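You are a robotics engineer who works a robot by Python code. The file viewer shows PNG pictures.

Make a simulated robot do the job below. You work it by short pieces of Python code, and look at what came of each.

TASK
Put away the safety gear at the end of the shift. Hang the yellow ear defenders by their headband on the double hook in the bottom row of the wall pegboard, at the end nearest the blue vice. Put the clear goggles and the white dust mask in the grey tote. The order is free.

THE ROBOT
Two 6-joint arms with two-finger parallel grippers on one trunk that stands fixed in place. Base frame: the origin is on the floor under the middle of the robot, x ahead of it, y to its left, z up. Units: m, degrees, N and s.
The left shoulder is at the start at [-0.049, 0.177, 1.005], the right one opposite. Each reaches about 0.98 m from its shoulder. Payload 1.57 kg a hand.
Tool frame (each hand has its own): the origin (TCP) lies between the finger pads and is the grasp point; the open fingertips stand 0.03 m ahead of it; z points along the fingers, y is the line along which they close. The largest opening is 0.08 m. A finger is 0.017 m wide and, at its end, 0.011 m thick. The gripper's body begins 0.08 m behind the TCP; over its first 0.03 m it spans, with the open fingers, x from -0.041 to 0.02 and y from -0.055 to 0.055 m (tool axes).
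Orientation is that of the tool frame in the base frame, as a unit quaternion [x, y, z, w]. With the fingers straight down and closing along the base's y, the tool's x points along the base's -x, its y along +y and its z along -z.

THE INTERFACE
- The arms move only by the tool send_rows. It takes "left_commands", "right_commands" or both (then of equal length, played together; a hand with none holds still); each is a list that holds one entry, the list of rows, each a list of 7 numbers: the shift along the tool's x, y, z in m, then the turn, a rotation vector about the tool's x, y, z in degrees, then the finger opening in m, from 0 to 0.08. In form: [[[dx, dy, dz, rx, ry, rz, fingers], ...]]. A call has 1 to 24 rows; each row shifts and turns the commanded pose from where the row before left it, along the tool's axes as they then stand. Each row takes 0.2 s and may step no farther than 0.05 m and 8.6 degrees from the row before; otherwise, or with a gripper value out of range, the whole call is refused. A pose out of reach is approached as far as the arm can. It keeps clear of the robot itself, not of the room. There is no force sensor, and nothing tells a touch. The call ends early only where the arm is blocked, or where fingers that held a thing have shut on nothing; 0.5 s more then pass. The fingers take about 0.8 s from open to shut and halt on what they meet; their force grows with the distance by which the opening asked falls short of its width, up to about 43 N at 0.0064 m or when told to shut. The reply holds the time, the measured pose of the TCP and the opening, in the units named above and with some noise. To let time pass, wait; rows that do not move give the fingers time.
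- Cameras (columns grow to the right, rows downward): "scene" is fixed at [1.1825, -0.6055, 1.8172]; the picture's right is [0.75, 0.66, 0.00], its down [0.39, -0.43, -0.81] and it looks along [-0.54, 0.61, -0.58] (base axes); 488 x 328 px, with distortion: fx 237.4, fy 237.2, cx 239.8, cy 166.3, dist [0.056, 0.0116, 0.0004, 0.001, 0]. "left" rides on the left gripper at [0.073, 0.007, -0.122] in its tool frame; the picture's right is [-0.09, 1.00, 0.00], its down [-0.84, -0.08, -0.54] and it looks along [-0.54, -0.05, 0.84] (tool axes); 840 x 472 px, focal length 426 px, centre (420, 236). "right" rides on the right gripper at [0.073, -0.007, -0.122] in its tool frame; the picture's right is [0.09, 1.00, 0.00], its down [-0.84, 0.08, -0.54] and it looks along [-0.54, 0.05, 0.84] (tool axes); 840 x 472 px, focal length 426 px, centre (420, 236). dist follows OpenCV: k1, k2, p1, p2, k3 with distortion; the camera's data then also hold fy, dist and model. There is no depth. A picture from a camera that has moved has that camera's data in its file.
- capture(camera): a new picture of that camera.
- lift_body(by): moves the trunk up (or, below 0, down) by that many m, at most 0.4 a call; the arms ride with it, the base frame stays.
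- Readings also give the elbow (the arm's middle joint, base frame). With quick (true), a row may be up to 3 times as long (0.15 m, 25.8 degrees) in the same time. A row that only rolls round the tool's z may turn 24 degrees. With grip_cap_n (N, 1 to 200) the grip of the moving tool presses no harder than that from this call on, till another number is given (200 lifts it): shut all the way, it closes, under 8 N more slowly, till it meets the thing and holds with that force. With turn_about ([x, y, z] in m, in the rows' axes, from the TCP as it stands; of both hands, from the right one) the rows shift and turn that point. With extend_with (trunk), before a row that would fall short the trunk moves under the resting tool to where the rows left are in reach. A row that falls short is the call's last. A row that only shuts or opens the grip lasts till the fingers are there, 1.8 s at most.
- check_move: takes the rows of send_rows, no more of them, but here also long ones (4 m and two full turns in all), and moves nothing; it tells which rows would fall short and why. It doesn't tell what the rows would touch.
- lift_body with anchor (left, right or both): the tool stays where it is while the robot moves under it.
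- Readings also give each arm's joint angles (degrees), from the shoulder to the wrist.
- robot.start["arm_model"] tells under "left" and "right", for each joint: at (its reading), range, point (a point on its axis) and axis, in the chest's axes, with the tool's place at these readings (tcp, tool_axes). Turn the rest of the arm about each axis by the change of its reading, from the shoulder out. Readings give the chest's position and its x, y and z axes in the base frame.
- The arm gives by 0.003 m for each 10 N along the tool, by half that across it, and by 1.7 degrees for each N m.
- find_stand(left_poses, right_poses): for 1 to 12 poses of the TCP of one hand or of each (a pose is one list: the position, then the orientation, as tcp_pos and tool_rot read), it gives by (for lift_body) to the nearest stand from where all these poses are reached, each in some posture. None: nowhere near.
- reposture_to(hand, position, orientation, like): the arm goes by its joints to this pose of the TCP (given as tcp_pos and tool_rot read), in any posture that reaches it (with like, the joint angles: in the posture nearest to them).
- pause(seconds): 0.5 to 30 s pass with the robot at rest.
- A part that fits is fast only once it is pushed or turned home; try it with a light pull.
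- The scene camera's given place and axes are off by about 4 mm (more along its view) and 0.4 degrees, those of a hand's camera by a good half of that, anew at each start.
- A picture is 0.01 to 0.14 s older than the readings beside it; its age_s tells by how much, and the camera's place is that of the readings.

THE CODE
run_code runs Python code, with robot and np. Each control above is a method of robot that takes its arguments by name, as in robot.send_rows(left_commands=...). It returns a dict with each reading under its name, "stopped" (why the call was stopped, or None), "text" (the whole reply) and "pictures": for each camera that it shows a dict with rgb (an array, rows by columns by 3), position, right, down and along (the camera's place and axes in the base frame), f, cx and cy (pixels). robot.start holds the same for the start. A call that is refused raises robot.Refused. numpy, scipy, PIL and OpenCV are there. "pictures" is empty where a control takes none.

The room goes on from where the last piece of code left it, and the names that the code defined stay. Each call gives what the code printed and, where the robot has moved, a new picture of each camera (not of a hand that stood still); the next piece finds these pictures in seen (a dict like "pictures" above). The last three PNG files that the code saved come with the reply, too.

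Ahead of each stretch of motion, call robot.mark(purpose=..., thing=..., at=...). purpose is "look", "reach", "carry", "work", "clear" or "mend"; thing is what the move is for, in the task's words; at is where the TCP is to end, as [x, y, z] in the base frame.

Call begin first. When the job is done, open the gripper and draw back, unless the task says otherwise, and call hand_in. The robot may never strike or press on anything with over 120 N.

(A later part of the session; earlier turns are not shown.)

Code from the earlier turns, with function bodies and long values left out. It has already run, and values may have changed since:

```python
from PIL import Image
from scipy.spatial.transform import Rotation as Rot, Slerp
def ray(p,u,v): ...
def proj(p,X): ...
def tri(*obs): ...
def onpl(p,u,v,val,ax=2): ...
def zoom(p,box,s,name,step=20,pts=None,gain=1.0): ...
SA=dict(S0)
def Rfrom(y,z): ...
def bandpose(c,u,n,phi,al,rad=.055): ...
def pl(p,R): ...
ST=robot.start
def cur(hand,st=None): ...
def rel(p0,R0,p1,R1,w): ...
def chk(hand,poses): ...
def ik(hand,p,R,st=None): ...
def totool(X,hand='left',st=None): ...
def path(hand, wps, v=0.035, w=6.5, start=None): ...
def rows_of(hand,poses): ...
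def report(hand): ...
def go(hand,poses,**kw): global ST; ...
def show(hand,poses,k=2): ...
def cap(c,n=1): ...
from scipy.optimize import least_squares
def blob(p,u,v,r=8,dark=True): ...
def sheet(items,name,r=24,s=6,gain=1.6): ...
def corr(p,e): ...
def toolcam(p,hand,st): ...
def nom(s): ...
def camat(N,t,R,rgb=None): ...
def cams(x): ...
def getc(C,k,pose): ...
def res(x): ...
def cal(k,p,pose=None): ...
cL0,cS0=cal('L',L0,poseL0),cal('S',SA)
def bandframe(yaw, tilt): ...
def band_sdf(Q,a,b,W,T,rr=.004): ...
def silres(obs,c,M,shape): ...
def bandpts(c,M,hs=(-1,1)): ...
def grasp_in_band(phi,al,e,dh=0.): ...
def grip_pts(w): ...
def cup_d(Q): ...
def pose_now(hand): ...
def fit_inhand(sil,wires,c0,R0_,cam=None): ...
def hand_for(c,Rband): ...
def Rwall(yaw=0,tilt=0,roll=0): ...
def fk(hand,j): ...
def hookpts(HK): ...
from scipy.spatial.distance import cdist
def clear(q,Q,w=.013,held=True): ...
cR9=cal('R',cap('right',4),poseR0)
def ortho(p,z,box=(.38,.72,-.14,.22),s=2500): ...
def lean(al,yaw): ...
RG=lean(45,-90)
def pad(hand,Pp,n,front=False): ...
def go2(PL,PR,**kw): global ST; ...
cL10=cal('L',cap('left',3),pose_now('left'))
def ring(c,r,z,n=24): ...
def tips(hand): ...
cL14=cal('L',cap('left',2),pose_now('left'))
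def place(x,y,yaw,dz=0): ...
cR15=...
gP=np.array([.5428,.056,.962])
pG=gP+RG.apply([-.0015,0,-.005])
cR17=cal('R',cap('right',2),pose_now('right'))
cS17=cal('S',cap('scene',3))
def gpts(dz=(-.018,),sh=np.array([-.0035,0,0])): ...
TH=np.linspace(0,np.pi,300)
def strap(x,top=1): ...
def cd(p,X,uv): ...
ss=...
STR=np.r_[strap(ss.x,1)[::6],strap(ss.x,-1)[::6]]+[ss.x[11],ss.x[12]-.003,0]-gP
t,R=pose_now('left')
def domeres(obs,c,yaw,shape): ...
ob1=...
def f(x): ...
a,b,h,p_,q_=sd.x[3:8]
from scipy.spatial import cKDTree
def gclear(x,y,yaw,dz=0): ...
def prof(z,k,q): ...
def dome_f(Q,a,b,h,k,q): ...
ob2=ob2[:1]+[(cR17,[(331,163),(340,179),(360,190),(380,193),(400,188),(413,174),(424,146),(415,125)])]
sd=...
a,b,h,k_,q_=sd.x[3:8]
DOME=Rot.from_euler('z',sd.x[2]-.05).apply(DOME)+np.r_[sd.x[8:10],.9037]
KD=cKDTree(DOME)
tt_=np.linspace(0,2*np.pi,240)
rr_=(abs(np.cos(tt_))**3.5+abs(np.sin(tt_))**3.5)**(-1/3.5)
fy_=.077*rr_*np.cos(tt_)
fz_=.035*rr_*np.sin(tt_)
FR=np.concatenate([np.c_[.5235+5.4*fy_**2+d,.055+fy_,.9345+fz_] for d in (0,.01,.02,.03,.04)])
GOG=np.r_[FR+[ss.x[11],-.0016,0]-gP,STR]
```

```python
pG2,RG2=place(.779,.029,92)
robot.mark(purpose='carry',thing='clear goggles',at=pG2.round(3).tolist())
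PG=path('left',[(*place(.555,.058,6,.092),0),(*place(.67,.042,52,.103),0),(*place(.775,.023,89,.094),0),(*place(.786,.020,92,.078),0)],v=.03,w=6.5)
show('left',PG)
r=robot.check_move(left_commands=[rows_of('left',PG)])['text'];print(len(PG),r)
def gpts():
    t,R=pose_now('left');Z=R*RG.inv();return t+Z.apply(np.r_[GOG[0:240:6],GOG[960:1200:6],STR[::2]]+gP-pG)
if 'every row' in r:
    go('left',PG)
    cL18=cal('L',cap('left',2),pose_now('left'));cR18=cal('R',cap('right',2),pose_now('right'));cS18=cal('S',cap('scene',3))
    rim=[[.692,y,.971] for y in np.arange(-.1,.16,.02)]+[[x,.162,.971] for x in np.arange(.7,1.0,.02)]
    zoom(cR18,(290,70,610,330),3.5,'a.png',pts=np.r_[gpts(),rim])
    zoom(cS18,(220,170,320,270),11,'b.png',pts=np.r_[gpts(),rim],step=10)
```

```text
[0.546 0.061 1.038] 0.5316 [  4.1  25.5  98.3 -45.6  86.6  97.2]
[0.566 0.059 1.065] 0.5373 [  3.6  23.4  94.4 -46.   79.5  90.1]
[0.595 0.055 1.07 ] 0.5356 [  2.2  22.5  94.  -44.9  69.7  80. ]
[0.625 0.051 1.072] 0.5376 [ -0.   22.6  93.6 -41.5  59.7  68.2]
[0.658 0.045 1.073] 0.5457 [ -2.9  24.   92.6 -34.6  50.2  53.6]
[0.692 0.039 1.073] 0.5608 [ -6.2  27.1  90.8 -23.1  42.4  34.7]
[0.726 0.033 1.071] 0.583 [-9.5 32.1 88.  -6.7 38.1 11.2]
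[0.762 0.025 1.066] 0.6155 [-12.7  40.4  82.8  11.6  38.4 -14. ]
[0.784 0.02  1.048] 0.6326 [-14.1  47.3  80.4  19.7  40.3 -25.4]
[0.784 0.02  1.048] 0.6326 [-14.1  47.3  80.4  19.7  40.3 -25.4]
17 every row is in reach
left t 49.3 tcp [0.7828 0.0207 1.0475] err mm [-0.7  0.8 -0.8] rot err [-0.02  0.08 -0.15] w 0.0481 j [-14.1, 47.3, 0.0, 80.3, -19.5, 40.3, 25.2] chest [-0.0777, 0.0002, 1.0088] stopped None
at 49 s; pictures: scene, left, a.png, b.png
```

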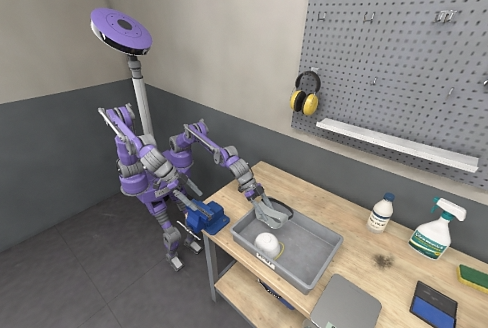

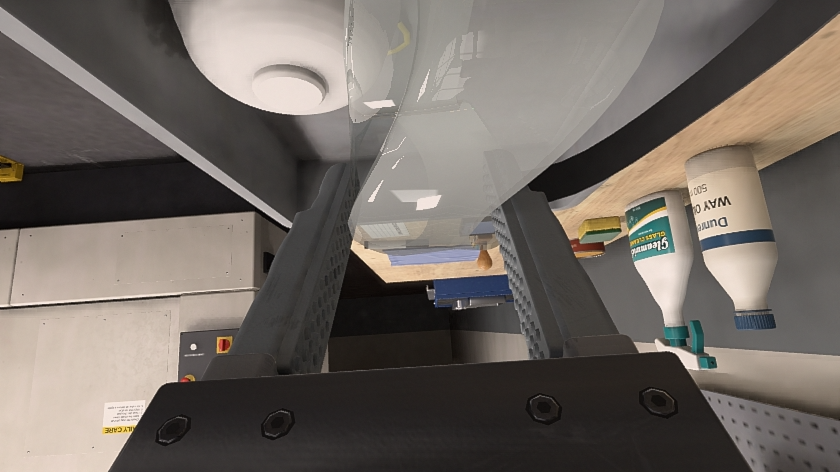

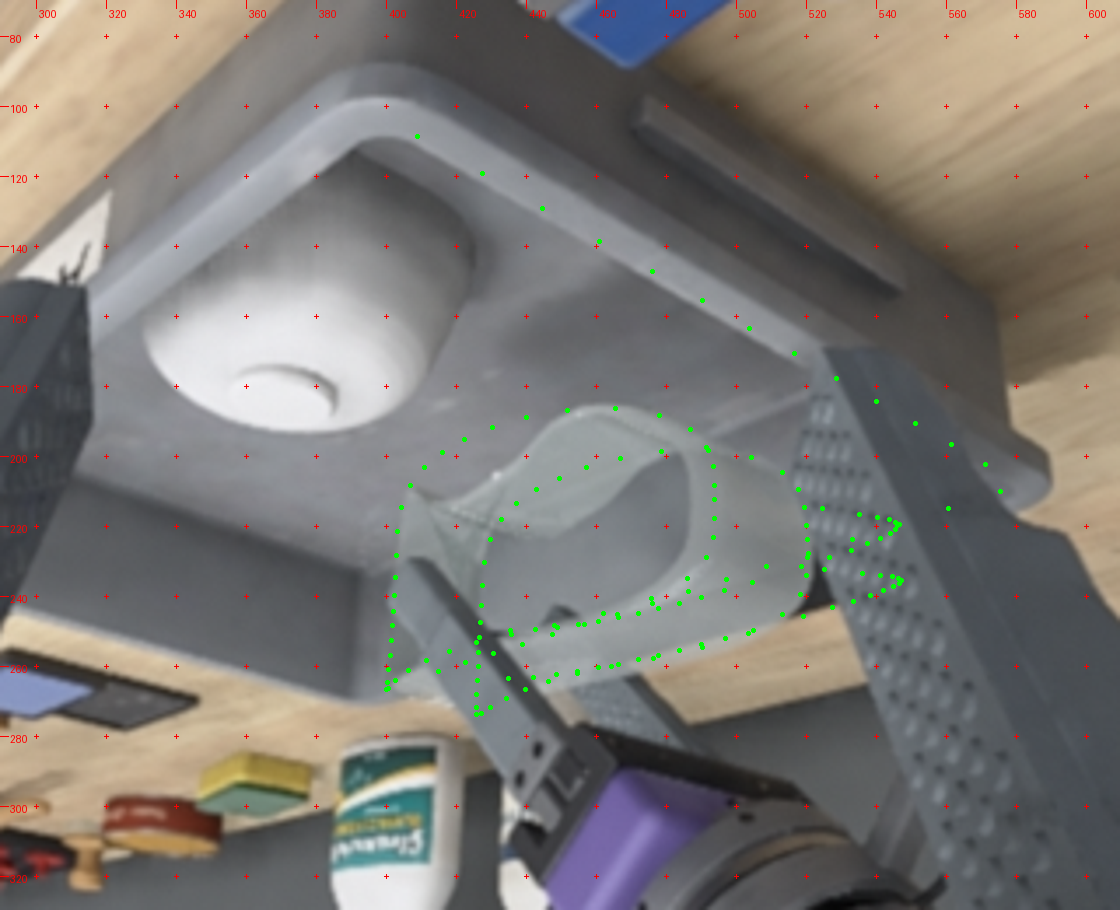

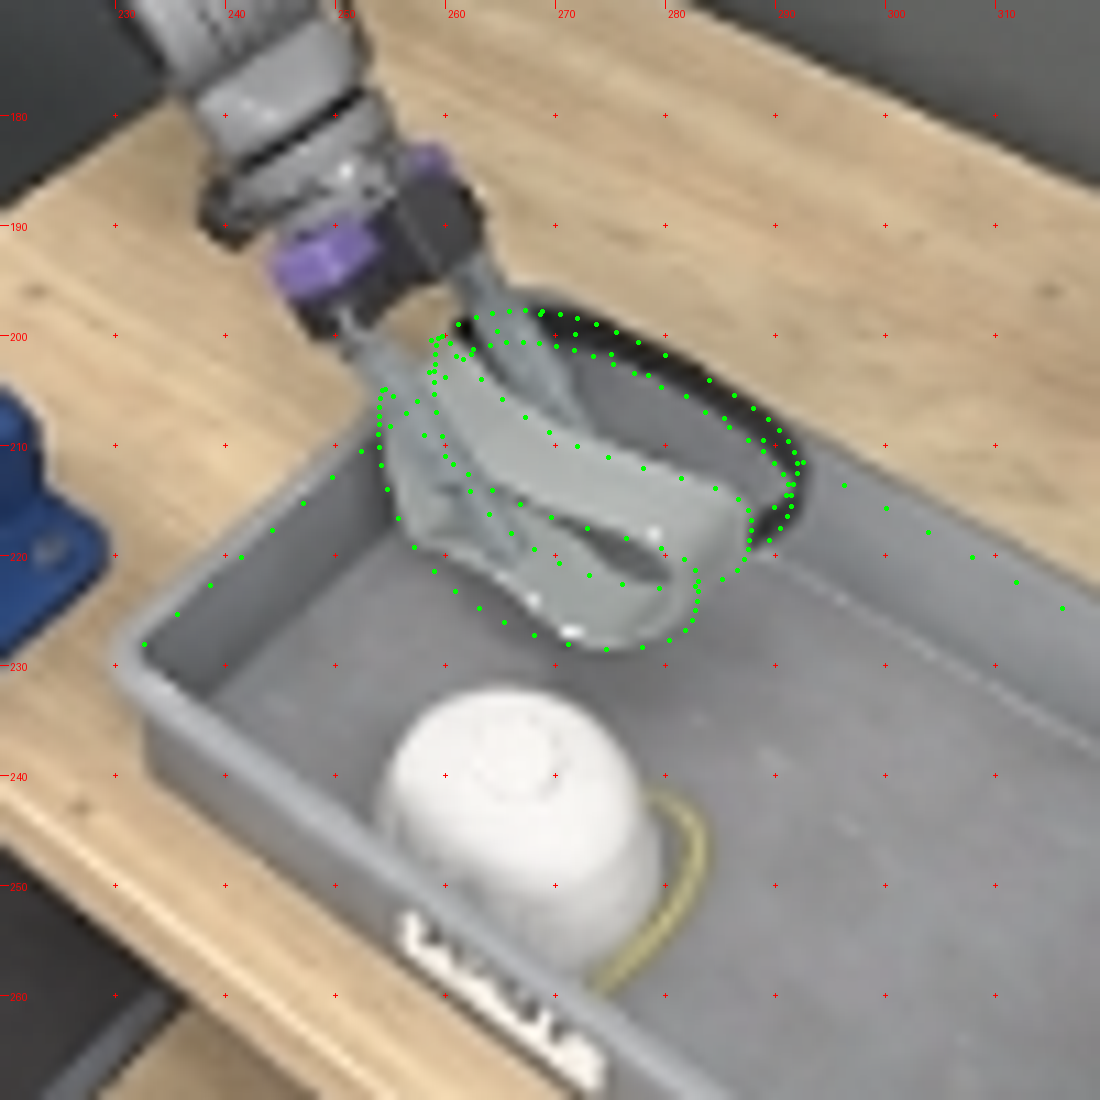

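```python
W_=[(.785,.023,92,.045),(.780,.028,91,.022),(.778,.0285,91,.007)]
for w_ in W_: print(gclear(*w_))
go('left',path('left',[(*place(*w_),0) for w_ in W_],v=.014))
cR19=cal('R',cap('right',2),pose_now('right'));cS19=cal('S',cap('scene',3))
zoom(cR19,(290,70,610,330),3.5,'a.png',pts=DOME[:240:8])
zoom(cS19,(220,170,320,270),11,'b.png',step=10)
```

```text
[0.00968179 0.00796834 0.00350729]
[0.00553561 0.00297763 0.00093693]
[ 0.00353561  0.00247763 -0.00173232]
left t 51.1 tcp [0.7757 0.0281 0.9762] err mm [ 0.2 -0.4 -1.1] rot err [-0.18 -0.03  0.04] w 0.0481 j [-13.1, 46.2, 0.0, 94.3, -17.5, 39.5, 22.6] chest [-0.0778, 0.0001, 1.0087] stopped None
at 51 s; pictures: scene, left, a.png, b.png
```

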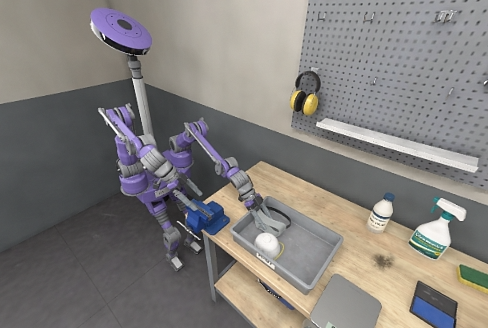

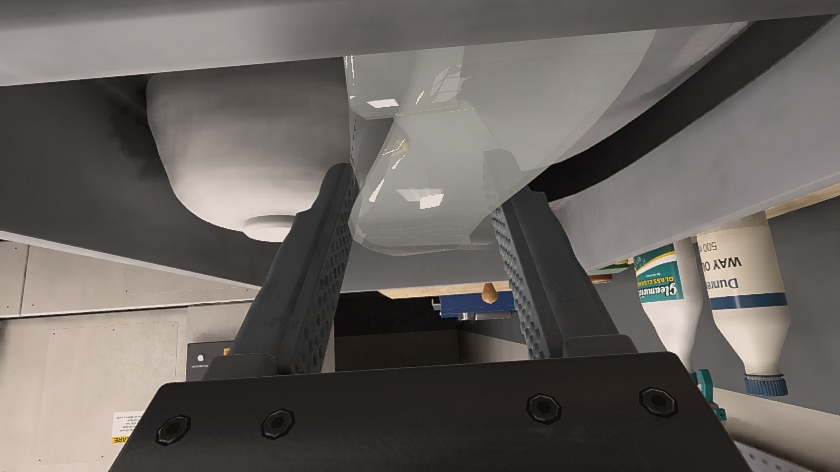

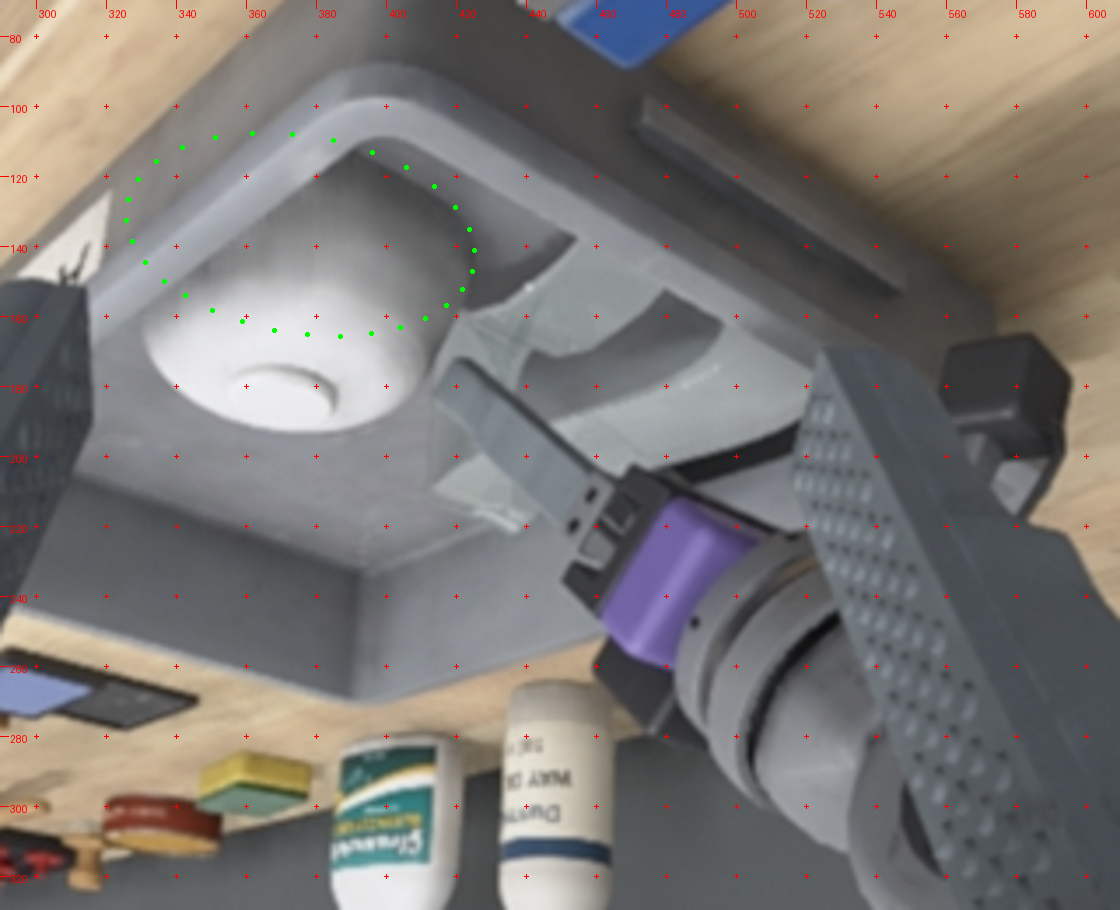

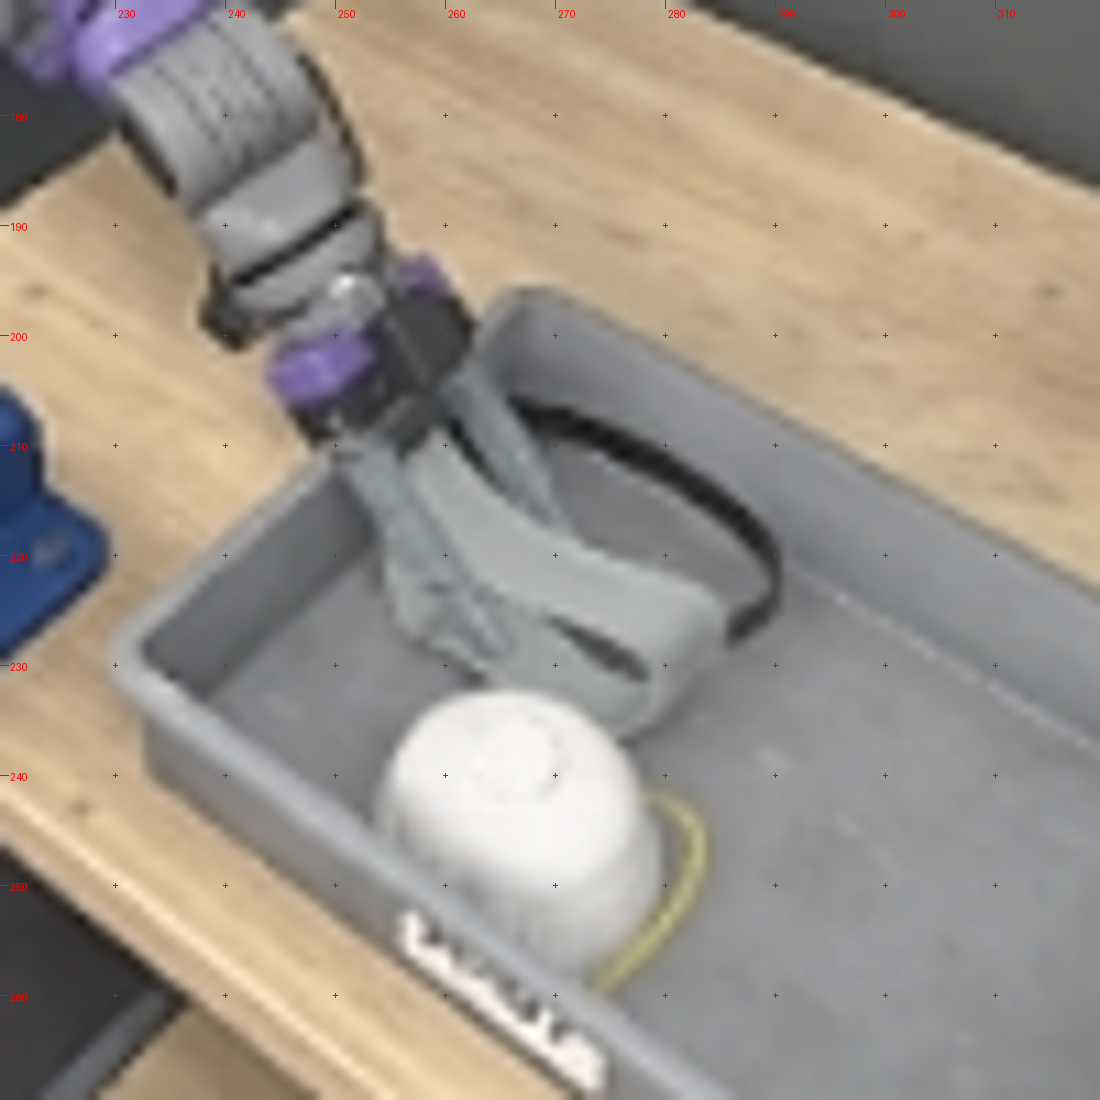

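```python
pG2,RG2=place(.778,.029,91,.0005)
if go('left',path('left',[(pG2,RG2,0)],v=.01)):
    parkL=np.array([.62,.11,1.15])
    robot.mark(purpose='clear',thing='clear goggles',at=parkL.round(3).tolist())
    go('left',[(pG2,RG2,.063)])
    Image.fromarray(cap('left')['rgb']).save('c.png')
    if ST['left_width']>.059:
        PL=path('left',[(pG2+[-.018,0,.04],RG2,.064),(pG2+[-.06,.012,.10],RG2,.078),(parkL,lean(42,0),.08)],v=.03)
        go('left',PL,grip_cap_n=200)
cR20=cal('R',cap('right',2),pose_now('right'));cS20=cal('S',cap('scene',4))
zoom(cR20,(290,70,610,330),3.5,'a.png',pts=DOME[:240:8])
zoom(cS20,(200,50,360,300),5,'b.png',step=50)
```

```text
left t 52.0 tcp [0.7742 0.0281 0.9724] err mm [-1.3 -0.9  1.6] rot err [-0.03 -0.03 -0.02] w 0.0481 j [-13.1, 46.5, 0.0, 95.1, -17.7, 39.6, 22.7] chest [-0.078, 0.0, 1.0088] stopped None
left t 52.7 tcp [0.7762 0.0284 0.9714] err mm [ 0.7 -0.6  0.6] rot err [ 0.13 -0.03  0.17] w 0.063 j [-13.1, 46.5, 0.0, 95.1, -17.8, 39.6, 22.7] chest [-0.0778, 0.0001, 1.0087] stopped None
left t 55.3 tcp [0.6208 0.1079 1.1519] err mm [ 0.8 -2.1  1.9] rot err [-0.11 -0.09 -0.04] w 0.0782 j [-8.0, 11.2, 0.0, 83.0, -9.3, 41.1, 12.3] chest [-0.0778, 0.0002, 1.0087] stopped None
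at 55 s; pictures: scene, left, c.png, a.png, b.png
```

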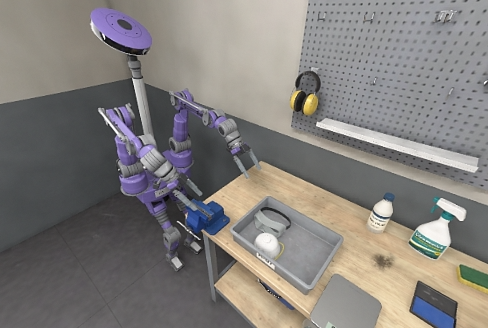

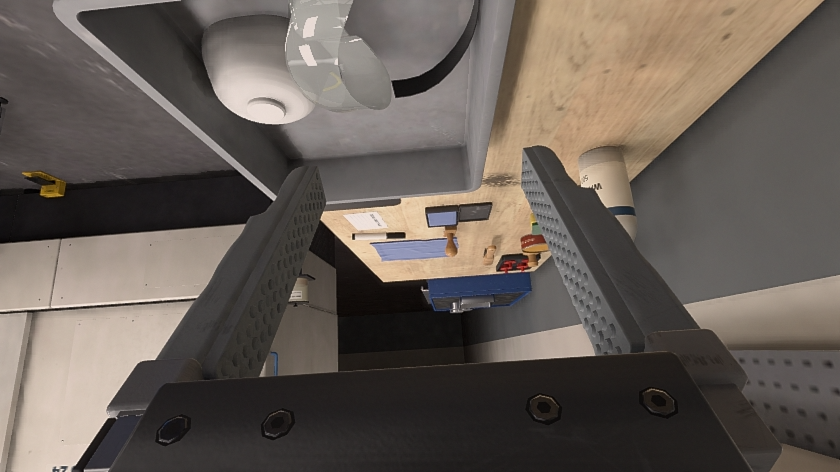

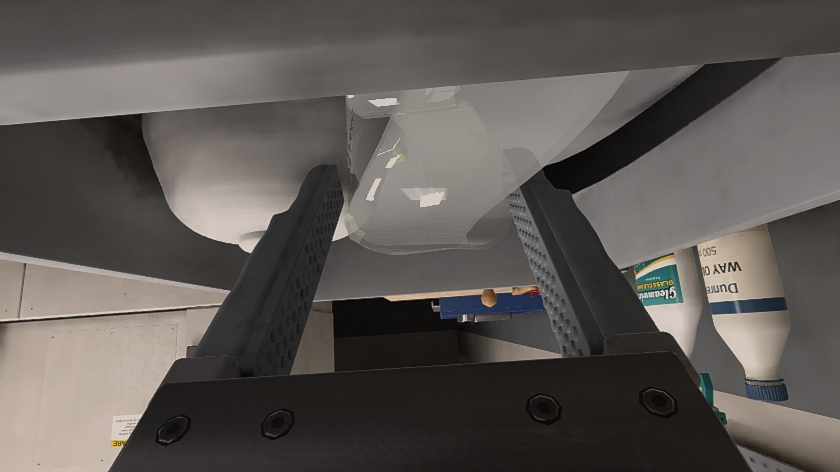

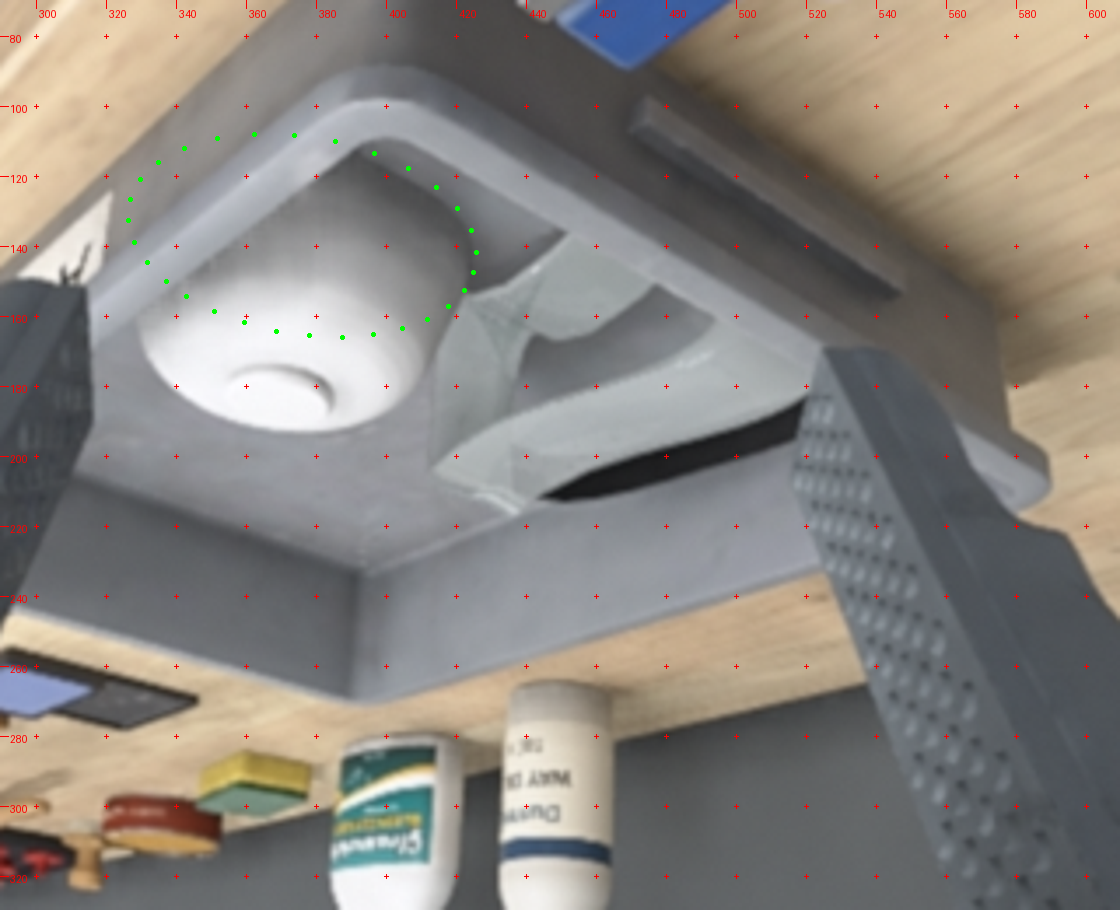

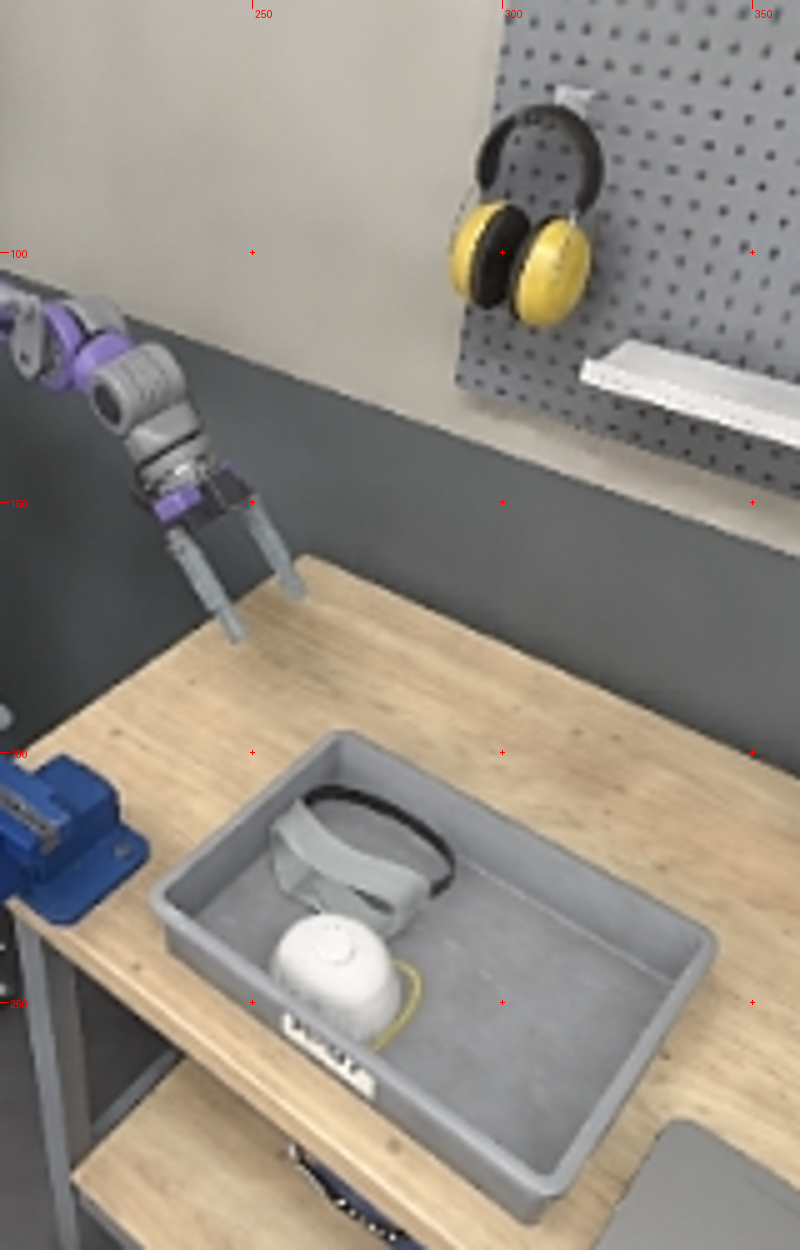

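```python
a=SA['rgb'].astype(float);b=cS20['rgb'].astype(float);b*=a.mean((0,1))/b.mean((0,1))
Image.fromarray(np.clip(abs(a-b)*4,0,255).astype(np.uint8)).resize((1220,820),Image.BICUBIC).save('a.png')
```

```text
at 55 s; pictures: a.png
```

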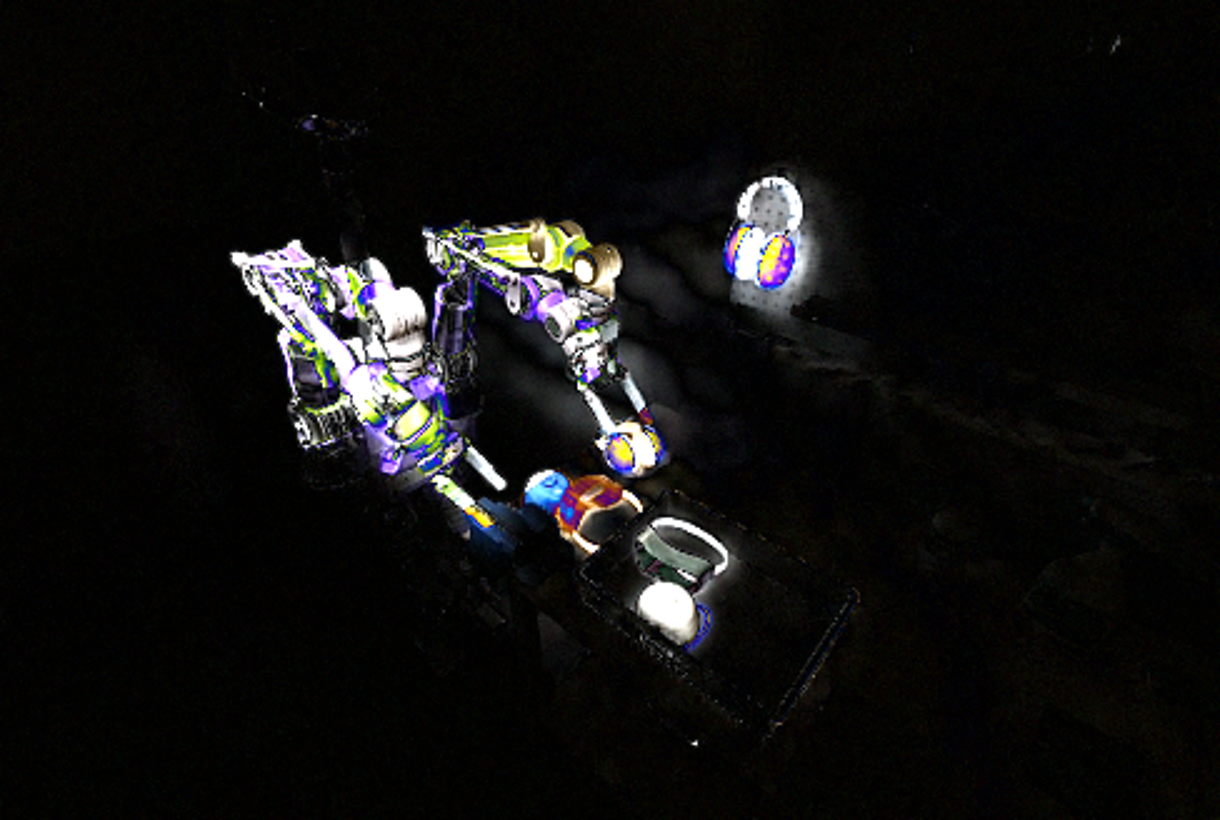

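Request:
hand_in()

```text
Handed in.
```

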